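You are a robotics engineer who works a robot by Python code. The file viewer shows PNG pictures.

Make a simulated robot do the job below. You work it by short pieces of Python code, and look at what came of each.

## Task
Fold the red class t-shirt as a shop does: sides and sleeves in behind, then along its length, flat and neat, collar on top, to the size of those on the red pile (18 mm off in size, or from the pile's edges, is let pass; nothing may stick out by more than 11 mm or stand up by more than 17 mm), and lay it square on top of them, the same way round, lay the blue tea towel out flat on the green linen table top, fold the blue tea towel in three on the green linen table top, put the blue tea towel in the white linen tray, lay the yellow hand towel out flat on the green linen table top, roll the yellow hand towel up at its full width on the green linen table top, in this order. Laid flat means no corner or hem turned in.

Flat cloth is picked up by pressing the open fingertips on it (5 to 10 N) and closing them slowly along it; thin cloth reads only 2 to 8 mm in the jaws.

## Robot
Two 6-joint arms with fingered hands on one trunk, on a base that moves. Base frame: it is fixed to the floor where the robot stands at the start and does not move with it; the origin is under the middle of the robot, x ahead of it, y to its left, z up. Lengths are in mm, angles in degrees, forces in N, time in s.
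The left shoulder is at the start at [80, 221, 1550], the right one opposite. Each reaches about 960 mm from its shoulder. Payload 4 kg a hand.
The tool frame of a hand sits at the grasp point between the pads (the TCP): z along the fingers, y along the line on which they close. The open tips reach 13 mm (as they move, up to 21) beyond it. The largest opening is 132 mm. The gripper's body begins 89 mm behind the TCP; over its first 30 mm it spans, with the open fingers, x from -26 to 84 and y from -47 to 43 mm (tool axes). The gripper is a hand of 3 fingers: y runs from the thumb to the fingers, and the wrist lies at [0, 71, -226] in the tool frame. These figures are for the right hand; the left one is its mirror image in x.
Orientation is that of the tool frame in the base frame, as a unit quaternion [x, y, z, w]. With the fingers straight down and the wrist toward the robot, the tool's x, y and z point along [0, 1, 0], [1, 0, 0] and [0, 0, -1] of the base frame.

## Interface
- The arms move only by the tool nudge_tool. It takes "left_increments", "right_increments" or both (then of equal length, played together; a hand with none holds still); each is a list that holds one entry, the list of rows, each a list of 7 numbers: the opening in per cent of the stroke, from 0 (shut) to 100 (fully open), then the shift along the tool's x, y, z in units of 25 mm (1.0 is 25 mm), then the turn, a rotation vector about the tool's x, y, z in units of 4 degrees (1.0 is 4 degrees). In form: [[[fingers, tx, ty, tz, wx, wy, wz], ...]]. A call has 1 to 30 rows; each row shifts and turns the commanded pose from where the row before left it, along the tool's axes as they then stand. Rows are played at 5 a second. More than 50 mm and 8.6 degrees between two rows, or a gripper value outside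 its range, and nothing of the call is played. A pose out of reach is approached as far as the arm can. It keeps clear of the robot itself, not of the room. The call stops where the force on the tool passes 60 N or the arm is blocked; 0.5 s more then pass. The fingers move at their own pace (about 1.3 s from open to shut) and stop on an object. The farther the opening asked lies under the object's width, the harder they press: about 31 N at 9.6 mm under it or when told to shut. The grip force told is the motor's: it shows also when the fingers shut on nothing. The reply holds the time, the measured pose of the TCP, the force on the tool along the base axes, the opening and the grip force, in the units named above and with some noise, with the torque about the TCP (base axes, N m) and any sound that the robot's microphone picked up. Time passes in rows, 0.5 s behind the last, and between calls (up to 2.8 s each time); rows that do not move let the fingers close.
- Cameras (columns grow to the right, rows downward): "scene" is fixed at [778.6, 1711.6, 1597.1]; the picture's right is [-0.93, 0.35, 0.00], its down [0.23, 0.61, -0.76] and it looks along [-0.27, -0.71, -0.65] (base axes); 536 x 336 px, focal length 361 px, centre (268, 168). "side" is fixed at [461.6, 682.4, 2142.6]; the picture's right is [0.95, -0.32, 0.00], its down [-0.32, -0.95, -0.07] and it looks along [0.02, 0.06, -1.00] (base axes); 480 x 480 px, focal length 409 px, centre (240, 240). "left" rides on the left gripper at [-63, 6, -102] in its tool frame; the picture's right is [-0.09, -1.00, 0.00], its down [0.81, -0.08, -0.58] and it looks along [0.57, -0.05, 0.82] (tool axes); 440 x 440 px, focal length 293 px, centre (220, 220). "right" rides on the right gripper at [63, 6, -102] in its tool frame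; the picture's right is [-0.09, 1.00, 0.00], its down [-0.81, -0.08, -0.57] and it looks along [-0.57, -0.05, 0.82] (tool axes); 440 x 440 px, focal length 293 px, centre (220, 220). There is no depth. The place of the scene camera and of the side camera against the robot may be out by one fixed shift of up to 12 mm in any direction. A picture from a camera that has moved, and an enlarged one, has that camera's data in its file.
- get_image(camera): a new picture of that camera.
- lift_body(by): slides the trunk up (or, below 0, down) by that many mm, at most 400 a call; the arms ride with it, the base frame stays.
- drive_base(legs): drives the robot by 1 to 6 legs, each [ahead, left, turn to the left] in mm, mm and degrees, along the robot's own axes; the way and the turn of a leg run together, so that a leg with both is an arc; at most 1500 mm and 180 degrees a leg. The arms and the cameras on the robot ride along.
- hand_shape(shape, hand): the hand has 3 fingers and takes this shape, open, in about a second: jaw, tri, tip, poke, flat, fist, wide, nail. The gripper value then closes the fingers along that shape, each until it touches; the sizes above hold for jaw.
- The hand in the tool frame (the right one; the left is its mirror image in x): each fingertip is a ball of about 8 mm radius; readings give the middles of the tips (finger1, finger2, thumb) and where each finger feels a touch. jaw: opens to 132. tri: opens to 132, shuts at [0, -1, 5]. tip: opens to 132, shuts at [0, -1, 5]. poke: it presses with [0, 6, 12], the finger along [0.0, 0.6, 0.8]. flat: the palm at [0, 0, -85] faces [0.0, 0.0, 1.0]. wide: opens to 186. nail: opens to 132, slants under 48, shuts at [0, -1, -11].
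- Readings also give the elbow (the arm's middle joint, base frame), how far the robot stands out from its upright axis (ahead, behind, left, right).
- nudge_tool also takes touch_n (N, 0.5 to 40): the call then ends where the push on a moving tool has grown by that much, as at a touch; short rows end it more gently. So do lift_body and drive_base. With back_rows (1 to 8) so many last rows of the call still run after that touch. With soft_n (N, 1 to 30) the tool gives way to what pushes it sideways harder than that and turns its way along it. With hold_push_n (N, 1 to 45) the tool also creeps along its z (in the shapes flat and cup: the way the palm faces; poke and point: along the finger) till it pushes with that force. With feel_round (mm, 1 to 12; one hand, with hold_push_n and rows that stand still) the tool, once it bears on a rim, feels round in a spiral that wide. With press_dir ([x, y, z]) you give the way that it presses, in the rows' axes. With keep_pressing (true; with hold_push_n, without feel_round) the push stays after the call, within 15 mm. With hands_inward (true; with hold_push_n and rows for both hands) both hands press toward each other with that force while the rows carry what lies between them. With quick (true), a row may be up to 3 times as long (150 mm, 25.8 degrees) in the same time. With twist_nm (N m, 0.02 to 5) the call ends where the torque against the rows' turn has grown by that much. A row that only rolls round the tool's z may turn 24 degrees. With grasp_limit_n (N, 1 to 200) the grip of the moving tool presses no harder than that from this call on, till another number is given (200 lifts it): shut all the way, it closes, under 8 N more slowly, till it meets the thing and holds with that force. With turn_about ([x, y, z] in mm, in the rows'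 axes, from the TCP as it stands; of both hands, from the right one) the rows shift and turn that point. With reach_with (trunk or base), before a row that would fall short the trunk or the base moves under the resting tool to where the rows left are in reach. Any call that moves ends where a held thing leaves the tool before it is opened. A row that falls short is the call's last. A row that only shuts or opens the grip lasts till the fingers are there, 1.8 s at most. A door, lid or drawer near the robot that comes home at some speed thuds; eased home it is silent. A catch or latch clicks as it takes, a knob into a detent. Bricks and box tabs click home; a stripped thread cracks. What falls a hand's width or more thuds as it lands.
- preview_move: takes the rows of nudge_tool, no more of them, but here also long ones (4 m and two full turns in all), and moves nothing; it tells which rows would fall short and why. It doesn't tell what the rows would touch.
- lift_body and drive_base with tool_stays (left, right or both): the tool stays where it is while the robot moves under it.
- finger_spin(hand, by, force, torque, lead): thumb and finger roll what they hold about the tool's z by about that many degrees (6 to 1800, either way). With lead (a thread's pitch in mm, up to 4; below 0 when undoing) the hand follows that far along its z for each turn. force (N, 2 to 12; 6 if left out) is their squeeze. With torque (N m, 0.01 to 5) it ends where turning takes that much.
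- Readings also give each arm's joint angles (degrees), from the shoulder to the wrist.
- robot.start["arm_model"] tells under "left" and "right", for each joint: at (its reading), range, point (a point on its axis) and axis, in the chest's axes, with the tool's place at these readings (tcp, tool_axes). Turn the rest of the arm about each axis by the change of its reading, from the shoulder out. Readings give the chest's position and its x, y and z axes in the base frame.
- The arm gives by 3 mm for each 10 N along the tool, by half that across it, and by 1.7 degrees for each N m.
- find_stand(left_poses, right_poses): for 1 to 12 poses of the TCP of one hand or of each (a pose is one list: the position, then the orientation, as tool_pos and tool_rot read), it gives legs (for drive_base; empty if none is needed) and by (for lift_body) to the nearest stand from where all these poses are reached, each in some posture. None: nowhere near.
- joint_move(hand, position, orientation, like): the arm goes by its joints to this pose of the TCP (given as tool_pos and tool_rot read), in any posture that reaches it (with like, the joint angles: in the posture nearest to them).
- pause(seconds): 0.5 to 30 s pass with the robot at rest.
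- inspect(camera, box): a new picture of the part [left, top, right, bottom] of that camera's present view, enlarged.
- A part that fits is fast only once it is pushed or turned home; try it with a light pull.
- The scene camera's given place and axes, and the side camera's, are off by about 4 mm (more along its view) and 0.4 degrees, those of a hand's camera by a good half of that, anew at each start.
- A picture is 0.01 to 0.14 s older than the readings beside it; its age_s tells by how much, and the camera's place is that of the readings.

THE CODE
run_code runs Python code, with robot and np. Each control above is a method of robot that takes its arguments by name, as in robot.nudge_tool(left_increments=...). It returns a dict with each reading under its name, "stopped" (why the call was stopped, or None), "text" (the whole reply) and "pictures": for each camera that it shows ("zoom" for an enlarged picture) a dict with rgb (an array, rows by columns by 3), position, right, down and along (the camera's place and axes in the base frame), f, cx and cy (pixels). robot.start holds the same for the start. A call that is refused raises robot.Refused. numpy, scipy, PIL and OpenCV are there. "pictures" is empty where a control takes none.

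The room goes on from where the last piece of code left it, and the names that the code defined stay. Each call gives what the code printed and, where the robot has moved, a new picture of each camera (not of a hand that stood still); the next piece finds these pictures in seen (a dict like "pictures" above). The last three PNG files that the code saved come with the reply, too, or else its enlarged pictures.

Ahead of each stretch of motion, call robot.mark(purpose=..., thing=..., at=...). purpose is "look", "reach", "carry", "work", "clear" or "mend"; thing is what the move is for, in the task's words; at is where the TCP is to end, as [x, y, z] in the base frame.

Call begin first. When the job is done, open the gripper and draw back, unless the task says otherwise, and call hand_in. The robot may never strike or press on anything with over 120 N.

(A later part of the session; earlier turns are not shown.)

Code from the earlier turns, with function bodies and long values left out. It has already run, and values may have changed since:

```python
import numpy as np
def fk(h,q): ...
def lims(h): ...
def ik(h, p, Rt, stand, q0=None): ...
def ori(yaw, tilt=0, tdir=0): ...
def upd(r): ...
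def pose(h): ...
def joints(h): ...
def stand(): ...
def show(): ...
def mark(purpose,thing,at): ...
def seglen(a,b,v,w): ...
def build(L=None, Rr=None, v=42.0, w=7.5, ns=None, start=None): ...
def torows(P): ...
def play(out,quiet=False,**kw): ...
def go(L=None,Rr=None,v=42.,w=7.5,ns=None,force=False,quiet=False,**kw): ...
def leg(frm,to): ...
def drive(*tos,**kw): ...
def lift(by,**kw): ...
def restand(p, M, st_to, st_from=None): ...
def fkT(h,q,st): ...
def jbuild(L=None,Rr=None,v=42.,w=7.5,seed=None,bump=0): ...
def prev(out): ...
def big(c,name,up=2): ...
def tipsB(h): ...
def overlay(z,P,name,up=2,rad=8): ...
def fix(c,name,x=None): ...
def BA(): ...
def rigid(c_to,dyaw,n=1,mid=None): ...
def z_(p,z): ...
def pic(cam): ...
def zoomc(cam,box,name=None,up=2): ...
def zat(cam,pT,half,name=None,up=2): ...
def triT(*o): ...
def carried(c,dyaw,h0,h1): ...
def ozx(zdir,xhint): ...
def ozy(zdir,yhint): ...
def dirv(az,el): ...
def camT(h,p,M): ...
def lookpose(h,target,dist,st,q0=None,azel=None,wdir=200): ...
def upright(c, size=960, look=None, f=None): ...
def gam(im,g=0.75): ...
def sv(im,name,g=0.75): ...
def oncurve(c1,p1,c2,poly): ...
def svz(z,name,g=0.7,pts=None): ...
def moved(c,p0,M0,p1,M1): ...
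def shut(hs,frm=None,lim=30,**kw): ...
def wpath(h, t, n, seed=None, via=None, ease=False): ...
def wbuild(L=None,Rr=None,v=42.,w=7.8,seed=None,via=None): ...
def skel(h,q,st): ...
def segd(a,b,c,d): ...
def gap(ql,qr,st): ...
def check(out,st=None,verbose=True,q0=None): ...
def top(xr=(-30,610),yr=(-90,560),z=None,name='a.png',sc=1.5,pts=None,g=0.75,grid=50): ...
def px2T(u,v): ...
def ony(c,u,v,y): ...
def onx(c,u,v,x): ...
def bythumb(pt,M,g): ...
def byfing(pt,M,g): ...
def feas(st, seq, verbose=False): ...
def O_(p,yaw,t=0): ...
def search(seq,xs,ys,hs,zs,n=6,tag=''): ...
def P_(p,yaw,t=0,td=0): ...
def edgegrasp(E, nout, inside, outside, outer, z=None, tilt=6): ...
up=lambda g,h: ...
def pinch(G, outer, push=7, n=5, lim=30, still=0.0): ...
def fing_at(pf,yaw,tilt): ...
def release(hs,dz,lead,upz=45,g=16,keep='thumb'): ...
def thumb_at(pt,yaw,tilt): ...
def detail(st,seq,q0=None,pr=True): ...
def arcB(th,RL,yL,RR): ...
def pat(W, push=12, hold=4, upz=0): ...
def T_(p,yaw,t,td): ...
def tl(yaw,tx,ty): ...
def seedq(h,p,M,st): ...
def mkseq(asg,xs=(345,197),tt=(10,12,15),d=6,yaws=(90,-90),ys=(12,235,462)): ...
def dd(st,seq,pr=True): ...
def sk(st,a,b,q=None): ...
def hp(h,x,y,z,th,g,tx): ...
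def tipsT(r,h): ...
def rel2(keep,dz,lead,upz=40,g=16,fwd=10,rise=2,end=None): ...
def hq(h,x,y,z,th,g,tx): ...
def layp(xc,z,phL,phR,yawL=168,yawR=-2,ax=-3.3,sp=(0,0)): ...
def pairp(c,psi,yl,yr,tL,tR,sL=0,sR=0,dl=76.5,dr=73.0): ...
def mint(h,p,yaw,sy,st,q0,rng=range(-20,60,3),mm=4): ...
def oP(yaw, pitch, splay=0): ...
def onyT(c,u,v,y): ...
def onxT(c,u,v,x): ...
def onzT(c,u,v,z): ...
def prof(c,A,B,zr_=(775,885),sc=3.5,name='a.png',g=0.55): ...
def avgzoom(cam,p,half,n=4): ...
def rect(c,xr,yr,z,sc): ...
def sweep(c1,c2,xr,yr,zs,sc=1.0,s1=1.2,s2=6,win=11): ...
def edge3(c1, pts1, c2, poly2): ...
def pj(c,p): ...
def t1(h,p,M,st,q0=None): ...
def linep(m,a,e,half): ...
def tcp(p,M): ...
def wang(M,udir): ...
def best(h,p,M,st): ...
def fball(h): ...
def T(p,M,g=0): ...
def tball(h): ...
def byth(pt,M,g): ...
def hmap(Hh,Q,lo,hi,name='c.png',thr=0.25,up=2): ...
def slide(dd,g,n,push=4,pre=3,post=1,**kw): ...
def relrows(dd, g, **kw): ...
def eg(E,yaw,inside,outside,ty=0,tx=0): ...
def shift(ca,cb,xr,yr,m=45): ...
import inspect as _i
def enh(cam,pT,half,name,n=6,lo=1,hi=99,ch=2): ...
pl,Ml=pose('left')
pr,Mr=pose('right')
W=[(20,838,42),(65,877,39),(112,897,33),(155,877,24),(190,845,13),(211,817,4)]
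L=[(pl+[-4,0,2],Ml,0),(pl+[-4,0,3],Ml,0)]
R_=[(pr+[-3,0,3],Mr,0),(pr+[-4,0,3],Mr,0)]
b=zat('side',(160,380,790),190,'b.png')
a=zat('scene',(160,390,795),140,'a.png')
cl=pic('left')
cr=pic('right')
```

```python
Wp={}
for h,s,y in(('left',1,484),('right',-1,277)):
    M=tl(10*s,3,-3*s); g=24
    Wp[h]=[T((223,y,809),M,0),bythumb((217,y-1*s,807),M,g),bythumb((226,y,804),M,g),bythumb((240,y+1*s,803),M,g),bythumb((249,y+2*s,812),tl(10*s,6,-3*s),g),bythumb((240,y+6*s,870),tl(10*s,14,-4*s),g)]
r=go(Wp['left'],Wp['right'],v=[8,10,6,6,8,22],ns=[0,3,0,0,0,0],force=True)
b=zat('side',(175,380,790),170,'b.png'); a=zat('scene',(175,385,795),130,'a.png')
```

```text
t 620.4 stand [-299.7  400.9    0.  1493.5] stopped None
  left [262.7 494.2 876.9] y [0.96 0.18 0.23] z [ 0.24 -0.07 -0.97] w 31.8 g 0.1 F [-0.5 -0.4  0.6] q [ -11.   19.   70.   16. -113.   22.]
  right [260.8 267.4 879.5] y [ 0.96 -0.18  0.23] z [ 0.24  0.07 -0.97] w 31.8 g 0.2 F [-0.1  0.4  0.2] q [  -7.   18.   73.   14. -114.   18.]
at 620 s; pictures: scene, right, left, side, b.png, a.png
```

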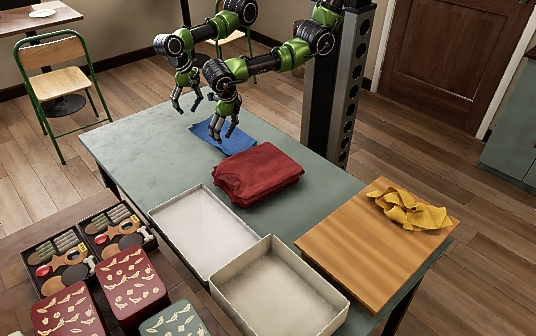

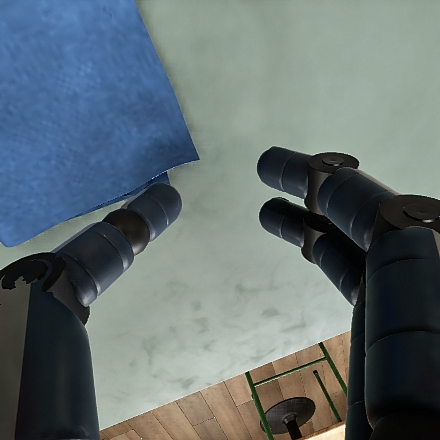

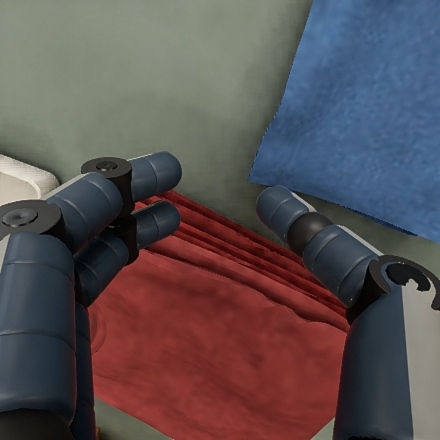

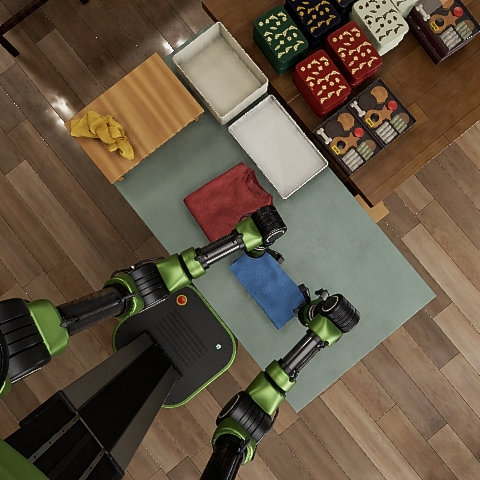

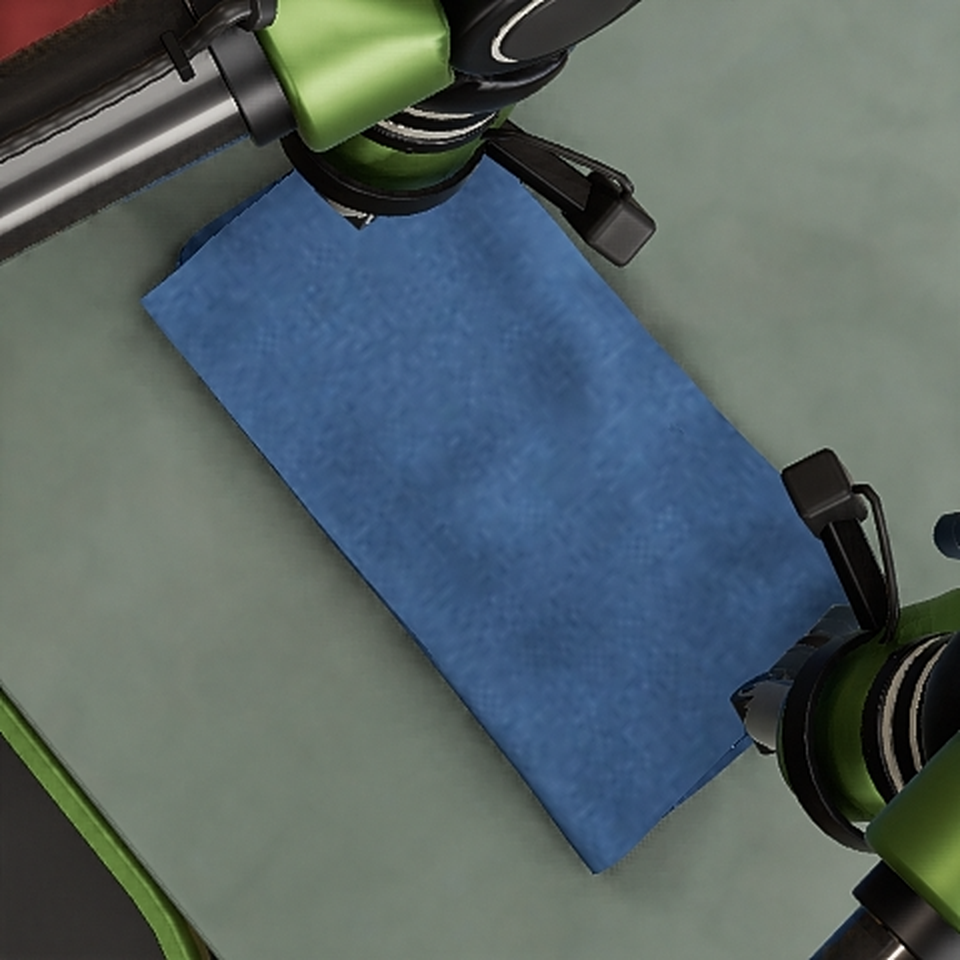

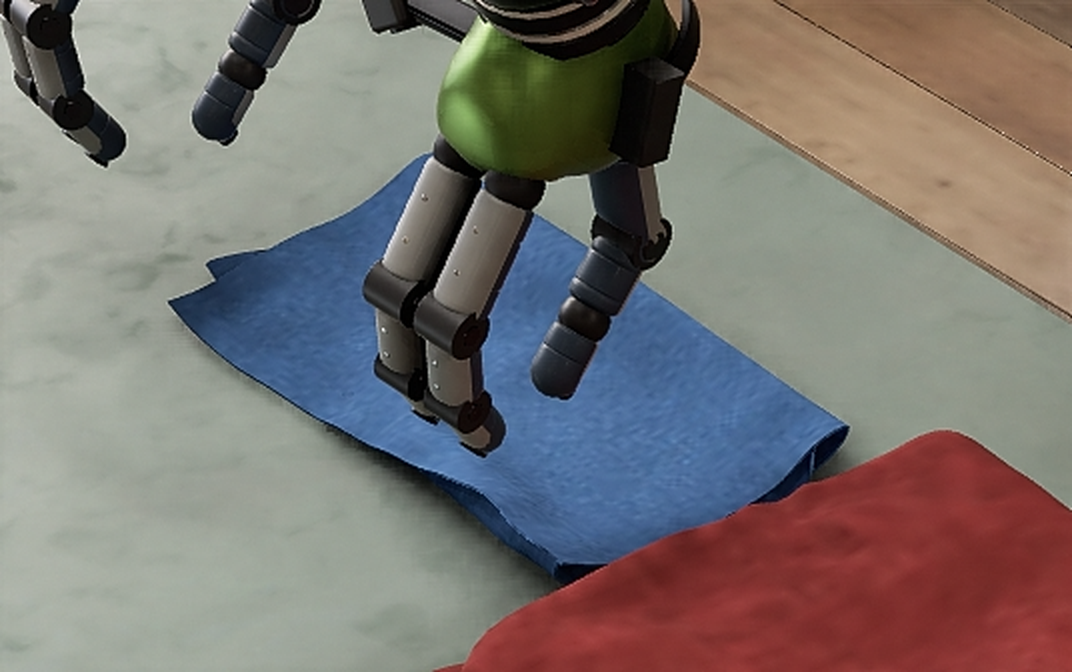

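```python
cl=pic('left'); cr=pic('right')
print('near L',triT((b,141,300),(a,849,427)),'near R',triT((b,598,875),(a,420,155)))
print('hem L',triT((cl,499,362),(a,560,566)),'hem R',triT((cr,400,319),(a,168,302)),'fold1 R',triT((cr,335,345),(a,207,266)))
for u,v in [(300,503),(400,620),(500,745),(550,212),(650,338),(760,455),(825,560)]: print(onzT(b,u,v,792))
print('hem',edge3(b,[(550,212),(600,275),(650,338),(760,455),(825,560)],a,[(168,302),(215,352),(290,402),(370,446),(435,472),(480,492),(520,535),(558,566)]))
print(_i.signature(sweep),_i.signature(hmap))
```

```text
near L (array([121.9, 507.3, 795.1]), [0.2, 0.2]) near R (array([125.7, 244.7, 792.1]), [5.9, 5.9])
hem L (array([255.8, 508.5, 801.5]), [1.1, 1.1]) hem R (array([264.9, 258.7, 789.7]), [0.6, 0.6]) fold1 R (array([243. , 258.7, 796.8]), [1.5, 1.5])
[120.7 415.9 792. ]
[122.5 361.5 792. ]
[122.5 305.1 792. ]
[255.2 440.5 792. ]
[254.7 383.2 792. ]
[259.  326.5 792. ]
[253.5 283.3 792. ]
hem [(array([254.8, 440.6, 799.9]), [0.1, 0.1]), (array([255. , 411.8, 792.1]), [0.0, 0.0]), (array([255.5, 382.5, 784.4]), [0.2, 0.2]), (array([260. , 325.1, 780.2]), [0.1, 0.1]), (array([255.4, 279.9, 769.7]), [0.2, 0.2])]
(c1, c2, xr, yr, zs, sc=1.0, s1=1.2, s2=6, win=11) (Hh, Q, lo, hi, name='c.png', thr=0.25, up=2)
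at 620 s; pictures: none, as the robot has not moved
```

```python
c1=avgzoom('side',(190,380,795),160,5); c2=avgzoom('scene',(190,380,795),115,5)
H,Q=sweep(c1,c2,(105,275),(240,520),np.arange(780,816,1.0))[:2]
hmap(H,Q,780,812,'c.png')
print(H.shape)
```

```text
(170, 280)
at 620 s; pictures: c.png
```

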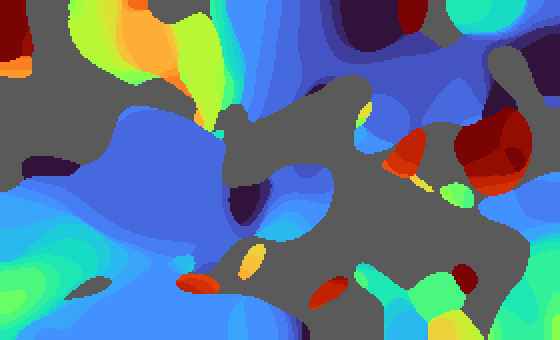

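```python
for x in range(125,265,15):
    print(x,' '.join('%4s'%(('%d'%(H[x-105,y-240]-780)) if Q[x-105,y-240]>0.25 else '.') for y in range(255,515,15)))
a2=zat('scene',(185,500,795),65,'a.png'); svz(cl,'b.png'); svz(cr,'c.png')
```

```text
125   31    .   17   21   22   18   17    6    5    3    2    0    0    2    .    3    2    0
140   23    .    .   16   22   17   17    9    5    4    3    3    3    3    3    3    .    0
155    .    .    .    .    .    .   17    6    4    .    .    .    4    3    4    3    0    .
170    .    .    .    4    4    4   16    .    .    .    .    7    4   29    .   35   31    .
185    0    0    .    4    4    4    4    .    .    .    .    .   28    .    .   31   32    .
200    6    5    4    4    4    4    4    0    3    4    5    .    .    .   14   28    6    5
215    7    8    5    4    4    4    4    0    6    7    .    .    .    .    .    .    6    6
230    9   10   10    8    5    5    4    .    .    .    .    .    .    .    .    .    .   11
245   13   11    .    7    6   28   27    .    .    .   30   13   11   13   13    .    .   12
260   12    7    6    6    6    6    6    7    6    .    .    .    9   13   18    .   11   12
at 620 s; pictures: a.png, b.png, c.png
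```

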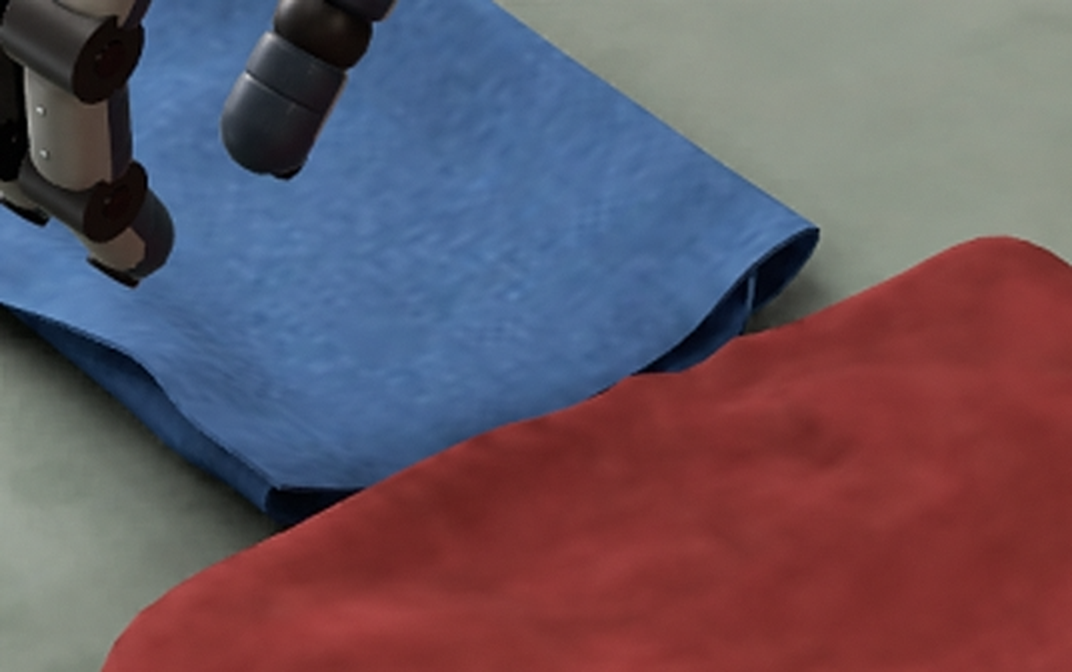

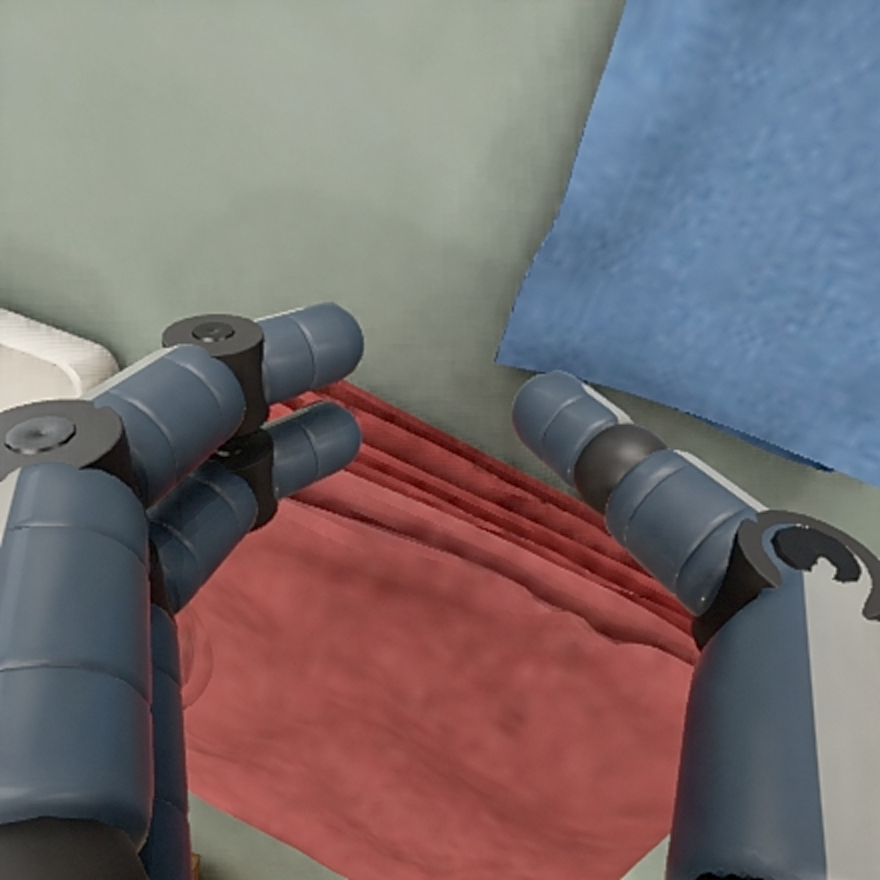

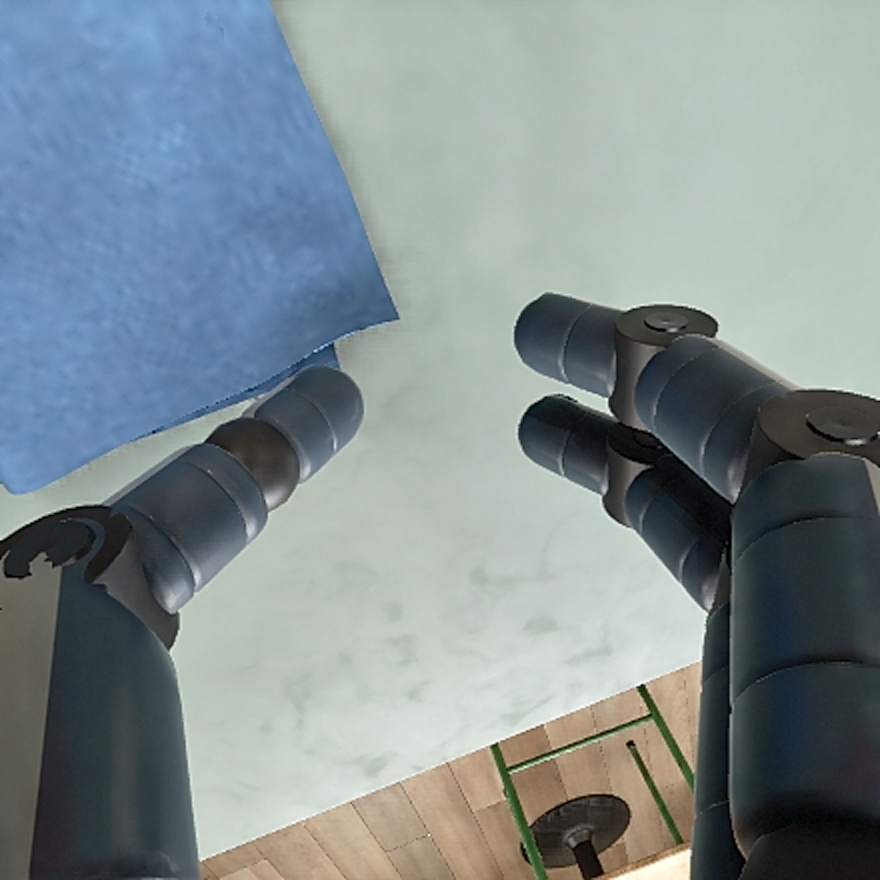

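```python
q0={h:np.array(joints(h),float) for h in('left','right')}
g=68
for cz in (1493,1520,1550):
  for tx in (0,2):
    s=(-299.7,400.9,0,cz)
    print(cz,tx,sk(s,(np.array([186,486,799.]),tl(0,tx,-2)),(np.array([184,272,799.]),tl(0,tx,2)),q0)[:2])
print(robot.start['arm_model']['left'])
```

```text
1493 0 ([('l', 0, 3, [-15, 22, 51, 12, -112, 15]), ('r', 0, 1, [-10, 19, 55, 9, -114, 10])], (42, 4, 4))
1493 2 ([('l', 0, 4, [-15, 20, 55, 12, -111, 15]), ('r', 0, 2, [-11, 18, 58, 9, -113, 11])], (42, 4, 4))
1520 0 ([('l', 0, 10, [-15, 25, 41, 11, -105, 13]), ('r', 0, 8, [-10, 22, 45, 9, -107, 9])], (42, 4, 4))
1520 2 ([('l', 0, 10, [-15, 23, 45, 11, -105, 14]), ('r', 0, 8, [-11, 20, 49, 8, -107, 10])], (42, 4, 4))
1550 0 ([('l', 0, 17, [-15, 34, 19, 11, -92, 10]), ('r', 0, 18, [-10, 28, 30, 8, -97, 8])], (42, 4, 4))
1550 2 ([('l', 0, 20, [-15, 28, 30, 11, -95, 12]), ('r', 0, 17, [-11, 25, 36, 8, -98, 8])], (42, 4, 4))
{'at': [0.01, 36.69, 0.0, 56.61, 0.01, -104.52, 0.0], 'range': [[-107.0, 107.0], [-66.0, 124.0], [0.0, 0.0], [2.0, 147.0], [-164.0, 164.0], [-115.0, 115.0], [-172.0, 172.0]], 'point': [[74.1, 219.2, 104.2], [74.5, 219.3, 0.6], [142.0, 219.4, -89.4], [330.0, 219.6, -276.5], [441.5, 219.7, -307.7], [673.6, 219.7, -293.5], [660.3, 219.7, -362.2]], 'axis': [[-0.0036, -0.001, 1.0], [0.0001, -1.0, -0.001], [0.0, 0.0, 0.0], [0.0001, -1.0, -0.001], [-0.9981, 0.0, -0.0612], [0.0001, -1.0, -0.0008], [0.191, -0.0008, 0.9816]], 'slides': [False, False, False, False, False, False, False], 'tcp': [721.1, 219.9, -525.1], 'tool_axes': [[-0.0001, 1.0, 0.0008], [0.8747, -0.0003, 0.4846], [0.4846, 0.0008, -0.8747]]}
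at 620 s; pictures: none, as the robot has not moved
```

```python
for cz in (1530,1550,1570,1589):
    s=(-299.7,400.9,0,cz); o=[]
    for x,tx in [(240,0),(157,-3),(100,-3),(50,-3),(30,5),(10,20),(-5,40)]:
        k=sk(s,byfing((x,482,793),tl(5,tx,-2),30)[:2],byfing((x,274,793),tl(-5,tx,2),30)[:2],q0)
        o.append((max(k[0][0][1],k[0][1][1]),min(k[0][0][2],k[0][1][2]),k[1][0]))
    print(cz,o)
for cz in (1350,1400,1450,1490):
    s=(-170,716,0,cz); o=[]
    for x,z,tx in [(300,1010,45),(560,1000,50),(570,915,42),(510,850,30),(460,805,20),(460,805,30)]:
        k=sk(s,T((x,820,z),tl(8,tx,-3))[:2],T((x,612,z),tl(-8,tx,3))[:2],q0)
        o.append((max(k[0][0][1],k[0][1][1]),min(k[0][0][2],k[0][1][2]),k[1][0]))
    print(cz,o)
```

```text
1530 [(2, 10, 33), (0, 4, 33), (0, 2, 33), (0, 1, 33), (0, 9, 33), (0, 27, 32), (0, 36, 32)]
1550 [(12, 10, 36), (0, 9, 33), (0, 6, 33), (0, 5, 33), (0, 12, 33), (0, 30, 32), (0, 37, 32)]
1570 [(22, 10, 39), (0, 15, 33), (0, 10, 33), (0, 9, 33), (0, 16, 33), (0, 34, 32), (0, 39, 32)]
1589 [(32, 10, 42), (2, 10, 33), (0, 15, 33), (0, 13, 33), (0, 19, 33), (0, 37, 32), (0, 41, 32)]
1350 [(41, 0, 49), (0, 3, 42), (0, 9, 43), (0, 3, 43), (6, 0, 42), (0, 6, 43)]
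1400 [(19, 0, 45), (0, 10, 42), (0, 16, 43), (0, 11, 43), (0, 7, 43), (0, 14, 43)]
1450 [(0, 1, 43), (0, 17, 42), (0, 24, 43), (0, 20, 43), (0, 16, 43), (0, 23, 43)]
1490 [(0, 8, 43), (0, 23, 42), (0, 31, 43), (0, 28, 43), (0, 26, 43), (0, 31, 43)]
at 620 s; pictures: none, as the robot has not moved
```

```python
mark('work','blue tea towel',(186,379,797))
r=lift(60)
MLp=tl(0,0,-1.5); MRp=tl(0,0,1.5); g=68
r=go([(np.array([187,488,835.]),MLp,g),(np.array([187,488,803.]),MLp,g)],[(np.array([185,274,835.]),MRp,g),(np.array([185,274,803.]),MRp,g)],v=[30,14],quiet=True)
r=upd(robot.nudge_tool(left_increments=[[[g,0,0,0,0,0,0]]*5],right_increments=[[[g,0,0,0,0,0,0]]*5],hold_push_n=7)); show()
for h in ('left','right'): print(h,tipsT(r,h))
mark('clear','blue tea towel',(130,379,860))
pl=pose('left')[0]; pr=pose('right')[0]
ML=tl(5,-3,-2); MR=tl(-5,-3,2)
r=go([(pl+[0,0,30],MLp,g),byfing((165,484,850),ML,32)],[(pr+[0,0,30],MRp,g),byfing((165,274,850),MR,32)],v=[15,25])
b=zat('side',(175,380,790),170,'b.png'); a=zat('scene',(175,385,795),130,'a.png')
```

```text
t 621.9 stand [-299.7  400.9    0.  1554.1] stopped None
  left [262.4 493.8 937.6] y [0.96 0.18 0.23] z [ 0.24 -0.07 -0.97] w 31.8 g 0.1 F [-0.4 -0.4  0. ] q [ -11.   19.   70.   16. -113.   22.]
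  right [260.5 267.5 938.9] y [ 0.96 -0.18  0.23] z [ 0.24  0.07 -0.97] w 31.8 g 0.0 F [ 0.8 -0.3  0.4] q [  -7.   18.   73.   14. -114.   18.]
t 625.2 stand [-299.7  400.9    0.  1553.6] stopped None
  left [188.5 489.  798.9] y [ 1. -0.  0.] z [ 0.   -0.02 -1.  ] w 90.0 g 0.1 F [-1.3 -0.6  0.8] q [-15.  35.  16.  10. -90.  11.]
  right [188.2 274.1 797.9] y [ 1.   -0.01 -0.  ] z [-0.    0.03 -1.  ] w 89.9 g 0.0 F [1.1 0.1 4.6] q [-10.  31.  25.   8. -95.   8.]
left [array([241.9, 477.1, 793.4]), array([240.2, 501.1, 794. ]), array([134.3, 488.9, 794.9])]
right [array([240. , 285.8, 791.8]), array([240.7, 261.2, 791.4]), array([133.7, 274.5, 794.3])]
left rows 5 err (40.8, 5) margin (0, 1, [-15.0, 43.0, 2.0, 11.0, -85.0, 9.0]) jump 10 qend [-16.  44.   2.  15. -96.  14.]
right rows 5 err (8.3, 5) margin (0, 5, [-11.0, 13.0, 62.0, 14.0, -115.0, 17.0]) jump 15 qend [ -11.   13.   62.   14. -115.   17.]
gap (36, 4, 4, 5)
Traceback (most recent call last):
  File "code288", line 10, in <module>
    r=go([(pl+[0,0,30],MLp,g),byfing((165,484,850),ML,32)],[(pr+[0,0,30],MRp,g),byfing((165,274,850),MR,32)],v=[15,25])
Exception: out of reach by my model
at 625 s; pictures: scene, right, left, side
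```

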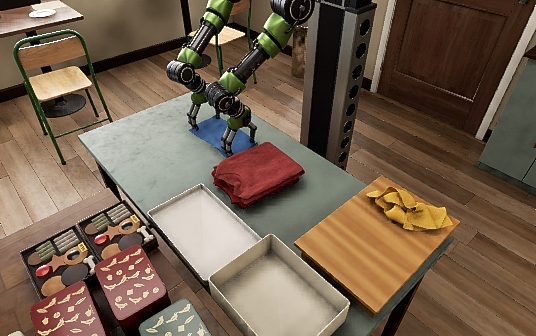

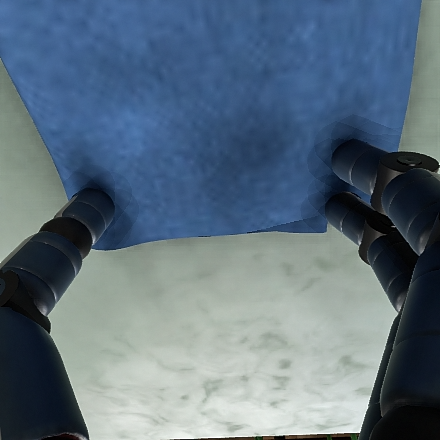

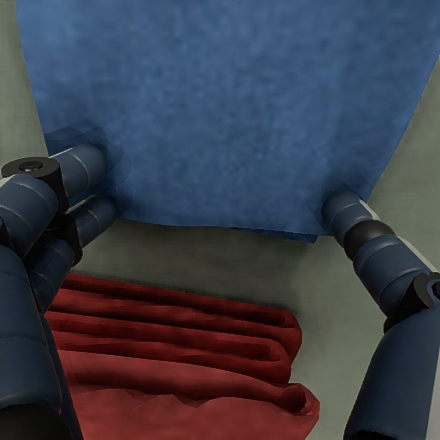

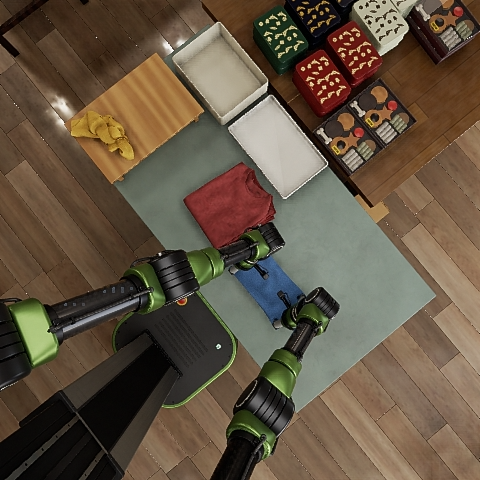

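```python
pl=pose('left')[0]; pr=pose('right')[0]
L=[(pl+[0,0,8],MLp,g),(pl+[-3,0,30],tl(1,3,-1.5),g),byfing((175,484,845),tl(5,6,-2),34)]
R_=[(pr+[0,0,8],MRp,g),(pr+[-3,0,30],tl(-1,3,1.5),g),byfing((175,274,845),tl(-5,6,2),34)]
r=go(L,R_,v=[10,15,20],force=True)
b=zat('side',(175,380,790),170,'b.png'); a=zat('scene',(175,385,795),130,'a.png')
```

```text
t 626.9 stand [-299.7  400.9    0.  1552.9] stopped None
  left [141.6 480.7 849.9] y [0.99 0.09 0.1 ] z [ 0.1  -0.04 -0.99] w 43.0 g 0.0 F [-0.1  0.1  0.1] q [ -17.    9.   69.   15. -109.   22.]
  right [142.4 276.4 846.3] y [ 0.99 -0.09  0.11] z [ 0.11  0.03 -0.99] w 46.8 g 0.0 F [-0.6 -0.4  0. ] q [ -12.    8.   70.   12. -110.   16.]
at 627 s; pictures: scene, right, left, side, b.png, a.png
```

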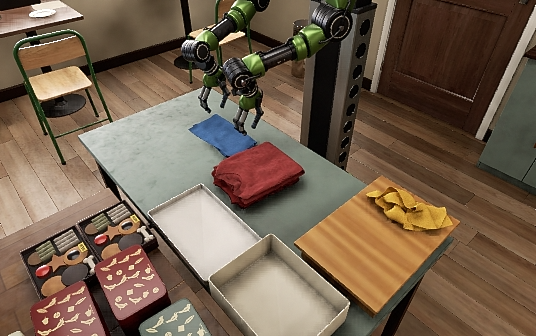

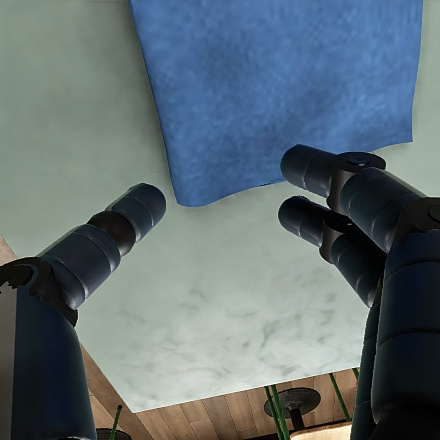

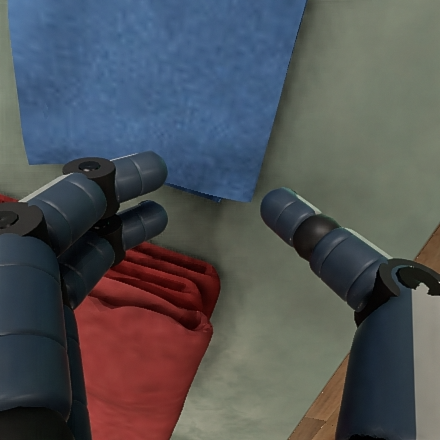

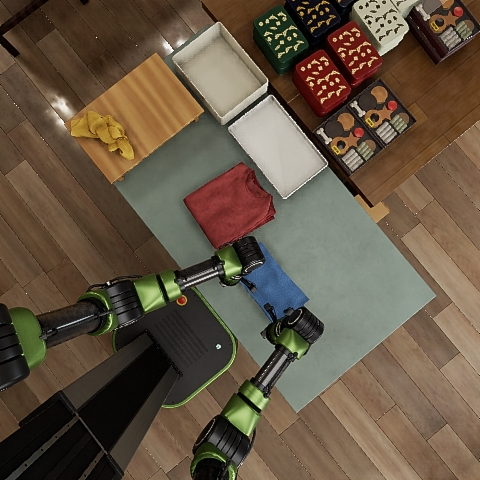

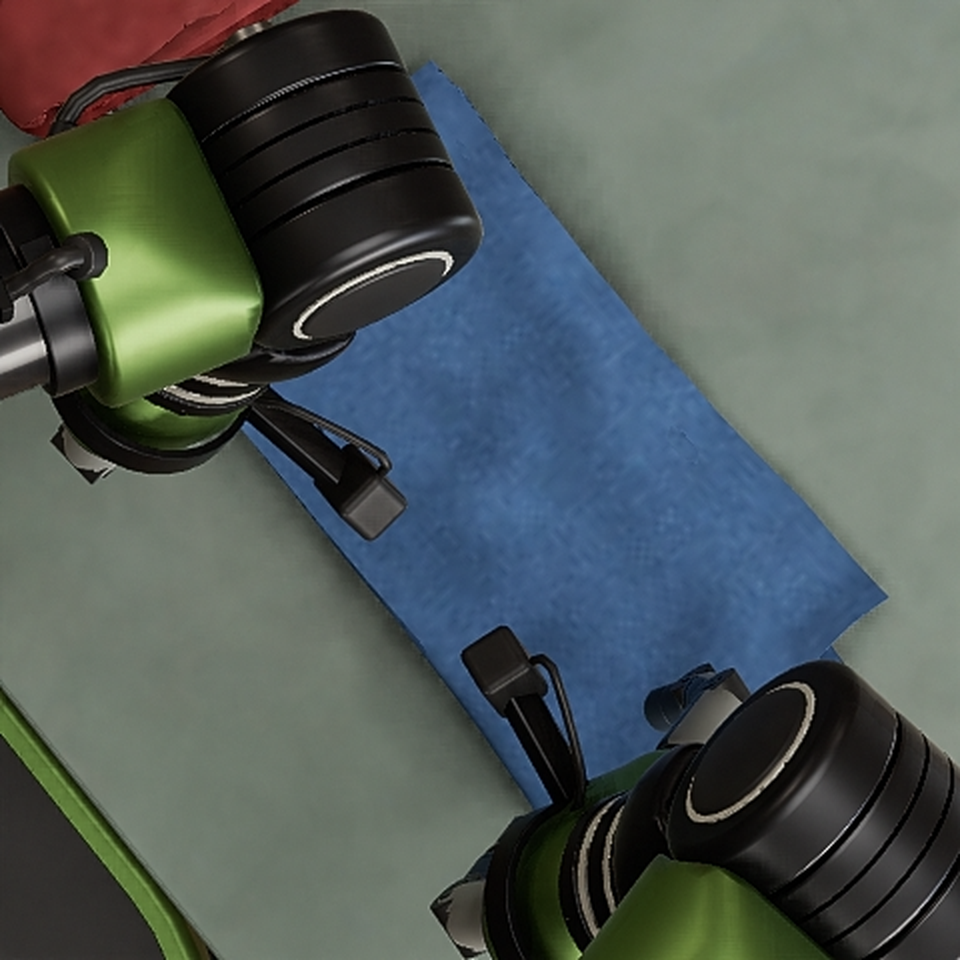

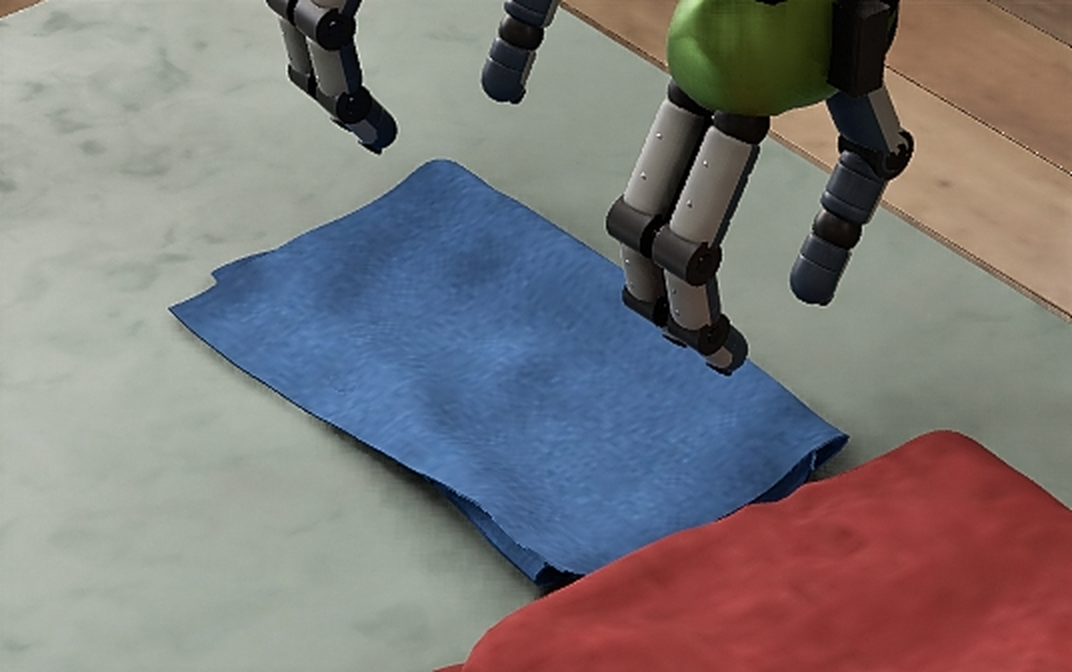

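```python
mark('reach','blue tea towel',(128,379,797))
ML=tl(4,-3,-1.5); MR=tl(-4,-3,1.5); g=34
L=[byfing((162,484,815),tl(4,1,-1.5),g),byfing((159,484,798),ML,g),byfing((159,484,790.5),ML,g)]
R_=[byfing((162,274,815),tl(-4,1,1.5),g),byfing((159,274,798),MR,g),byfing((159,274,790.5),MR,g)]
r=go(L,R_,v=[20,12,5])
for h in ('left','right'): print(h,tipsT(r,h))
```

```text
t 628.8 stand [-299.7  400.9    0.  1552.7] stopped None
  left [130.8 482.8 796.6] y [ 1.    0.07 -0.05] z [-0.04 -0.02 -1.  ] w 44.8 g 0.1 F [-0.4  0.8  7.8] q [ -17.   20.   42.   15. -102.   18.]
  right [129.4 276.3 798.5] y [ 1.   -0.06 -0.05] z [-0.05  0.02 -1.  ] w 45.3 g 0.0 F [0.4 0.7 4.7] q [ -12.   17.   46.   12. -105.   14.]
left [array([160.4, 472.6, 791.2]), array([159.1, 496.9, 791.2]), array([ 99.8, 480.1, 795. ])]
right [array([159.2, 286.1, 792. ]), array([158.4, 262.7, 792. ]), array([ 98.7, 278. , 796.1])]
at 629 s; pictures: scene, right, left, side
```

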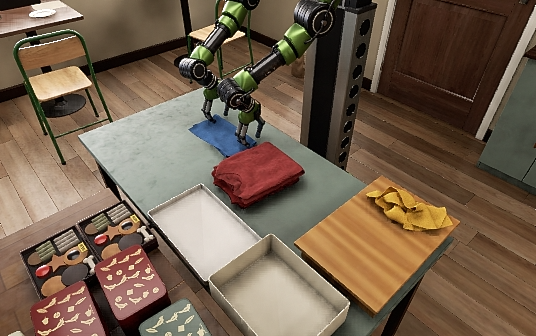

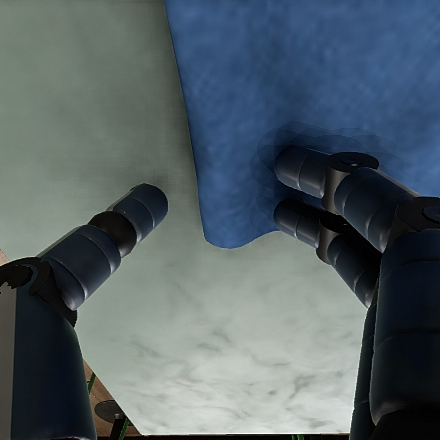

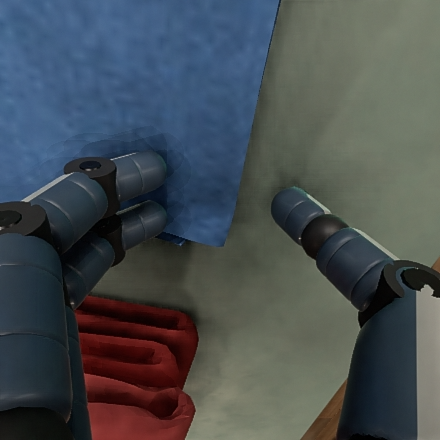

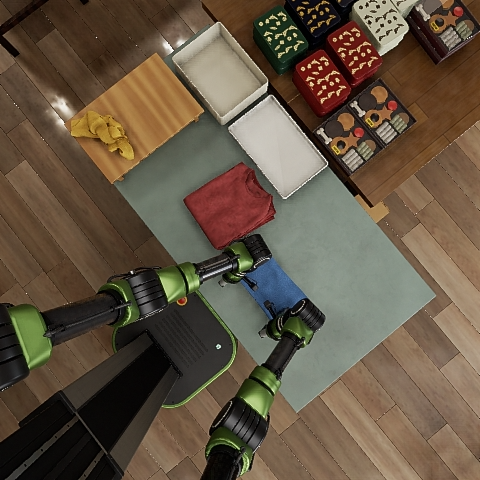

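```python
mark('work','blue tea towel',(-14,379,797))
r=slide({'left':(-143,0,0),'right':(-143,0,0)},{'left':34,'right':34},14,push=4,pre=0,post=1)
for h in ('left','right'): print(h,tipsT(r,h))
cl=pic('left'); cr=pic('right'); a=zat('scene',(40,385,790),140,'a.png')
print('nose L',onzT(cl,448,490,790),'nose R',onzT(cr,412,480,790))
```

```text
t 632.1 stand [-299.7  400.9    0.  1553.1] stopped None
  left [-13.  481.8 799.7] y [ 1.    0.07 -0.05] z [-0.04 -0.02 -1.  ] w 45.1 g 0.1 F [1.6 0.6 2.9] q [ -24.   -5.   74.   20. -107.   27.]
  right [-14.1 277.  800.1] y [ 1.   -0.07 -0.05] z [-0.05  0.02 -1.  ] w 45.3 g 0.1 F [0.7 0.1 3. ] q [ -17.   -7.   76.   16. -110.   20.]
left [array([ 19.8, 471.8, 793.5]), array([ 17.5, 495.6, 792.3]), array([-44. , 479.2, 798.1])]
right [array([ 15.7, 286.7, 793.6]), array([ 15.8, 263.5, 792.3]), array([-44.9, 278.7, 797.6])]
nose L [-20.3 510.7 790. ] nose R [-24.6 251.8 790. ]
at 632 s; pictures: scene, right, left, side, a.png
```

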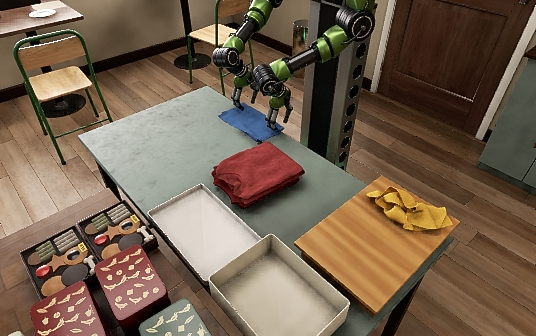

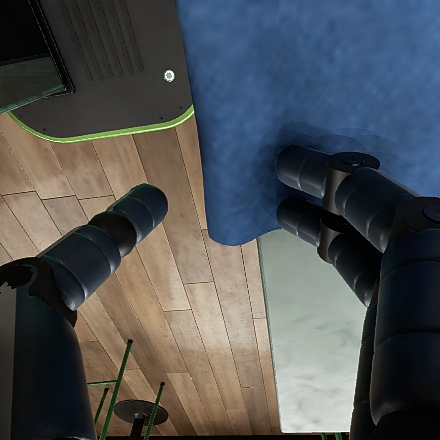

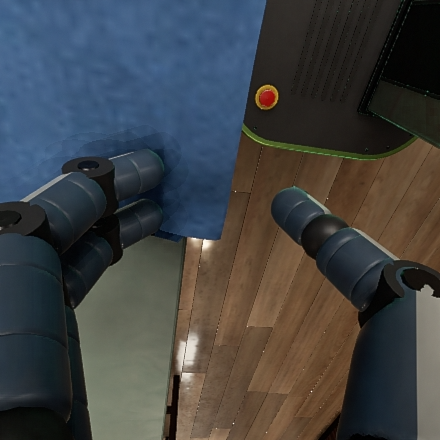

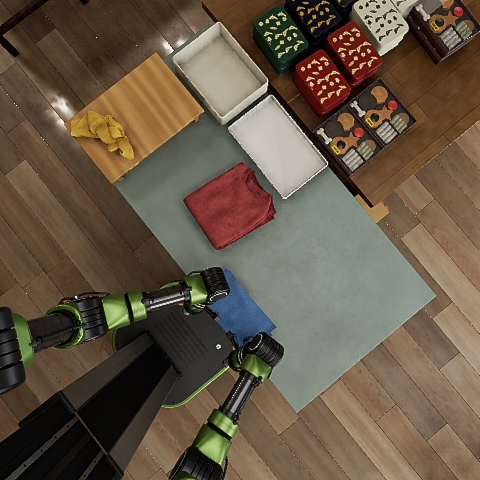

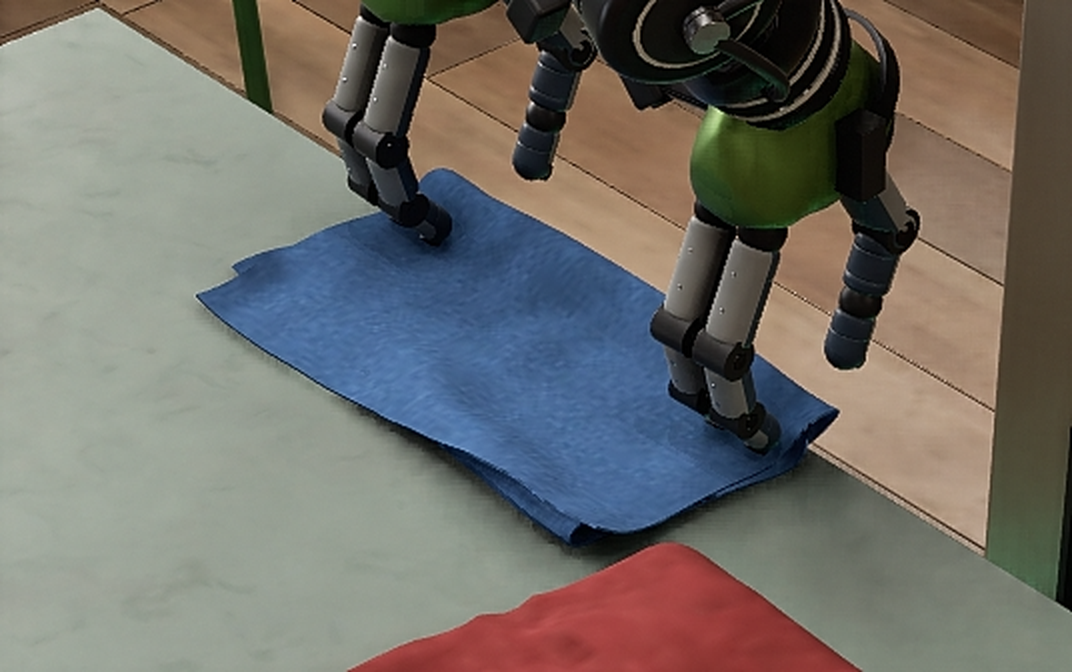

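```python
mark('reach','blue tea towel',(-18,379,788))
Wp={}
for h,s,y,x0 in(('left',1,483,18.5),('right',-1,275,16)):
    Mf=tl(8*s,42,-1.5*s)
    Wp[h]=[byfing((x0,y,792.6),tl(5*s,12,-1.5*s),34),byfing((x0-1,y,792.3),tl(7*s,27,-1.5*s),34),byfing((x0-2,y,792),Mf,34),
           byfing((-3,y,791.8),Mf,8),byfing((-10,y,792),Mf,0),byfing((-10,y,792),Mf,0)]
r=go(Wp['left'],Wp['right'],ns=[3,3,3,7,3,3],force=True,grasp_limit_n=24)
for h in ('left','right'): print(h,tipsT(r,h),r.get(h+'_touch'))
cl=pic('left'); cr=pic('right'); svz(cl,'c.png'); svz(cr,'d.png'); a=zat('scene',(40,385,790),140,'a.png')
```

```text
t 636.8 stand [-299.7  400.9    0.  1553.4] stopped None
  left [-22.1 482.7 788.3] y [0.74 0.15 0.65] z [ 0.66 -0.03 -0.75] w 0.0 g 24.1 F [-1.5 -1.4  2.3] q [-50. -25.  87.   4. -56.  54.]
  right [-19.7 275.6 790.4] y [ 0.74 -0.15  0.66] z [ 0.67  0.03 -0.74] w 0.0 g 24.2 F [-0.4  0.7  4.8] q [-38. -29.  90.   5. -54.  41.]
left [array([ -8.9, 473. , 790.8]), array([-11.6, 495.4, 787.7]), array([-24.4, 480.5, 779.4])] None
right [array([ -5.8, 286. , 793.4]), array([-10. , 262.1, 790.6]), array([-22.3, 276.8, 782.5])] None
at 637 s; pictures: scene, right, left, side, c.png, d.png, a.png
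```

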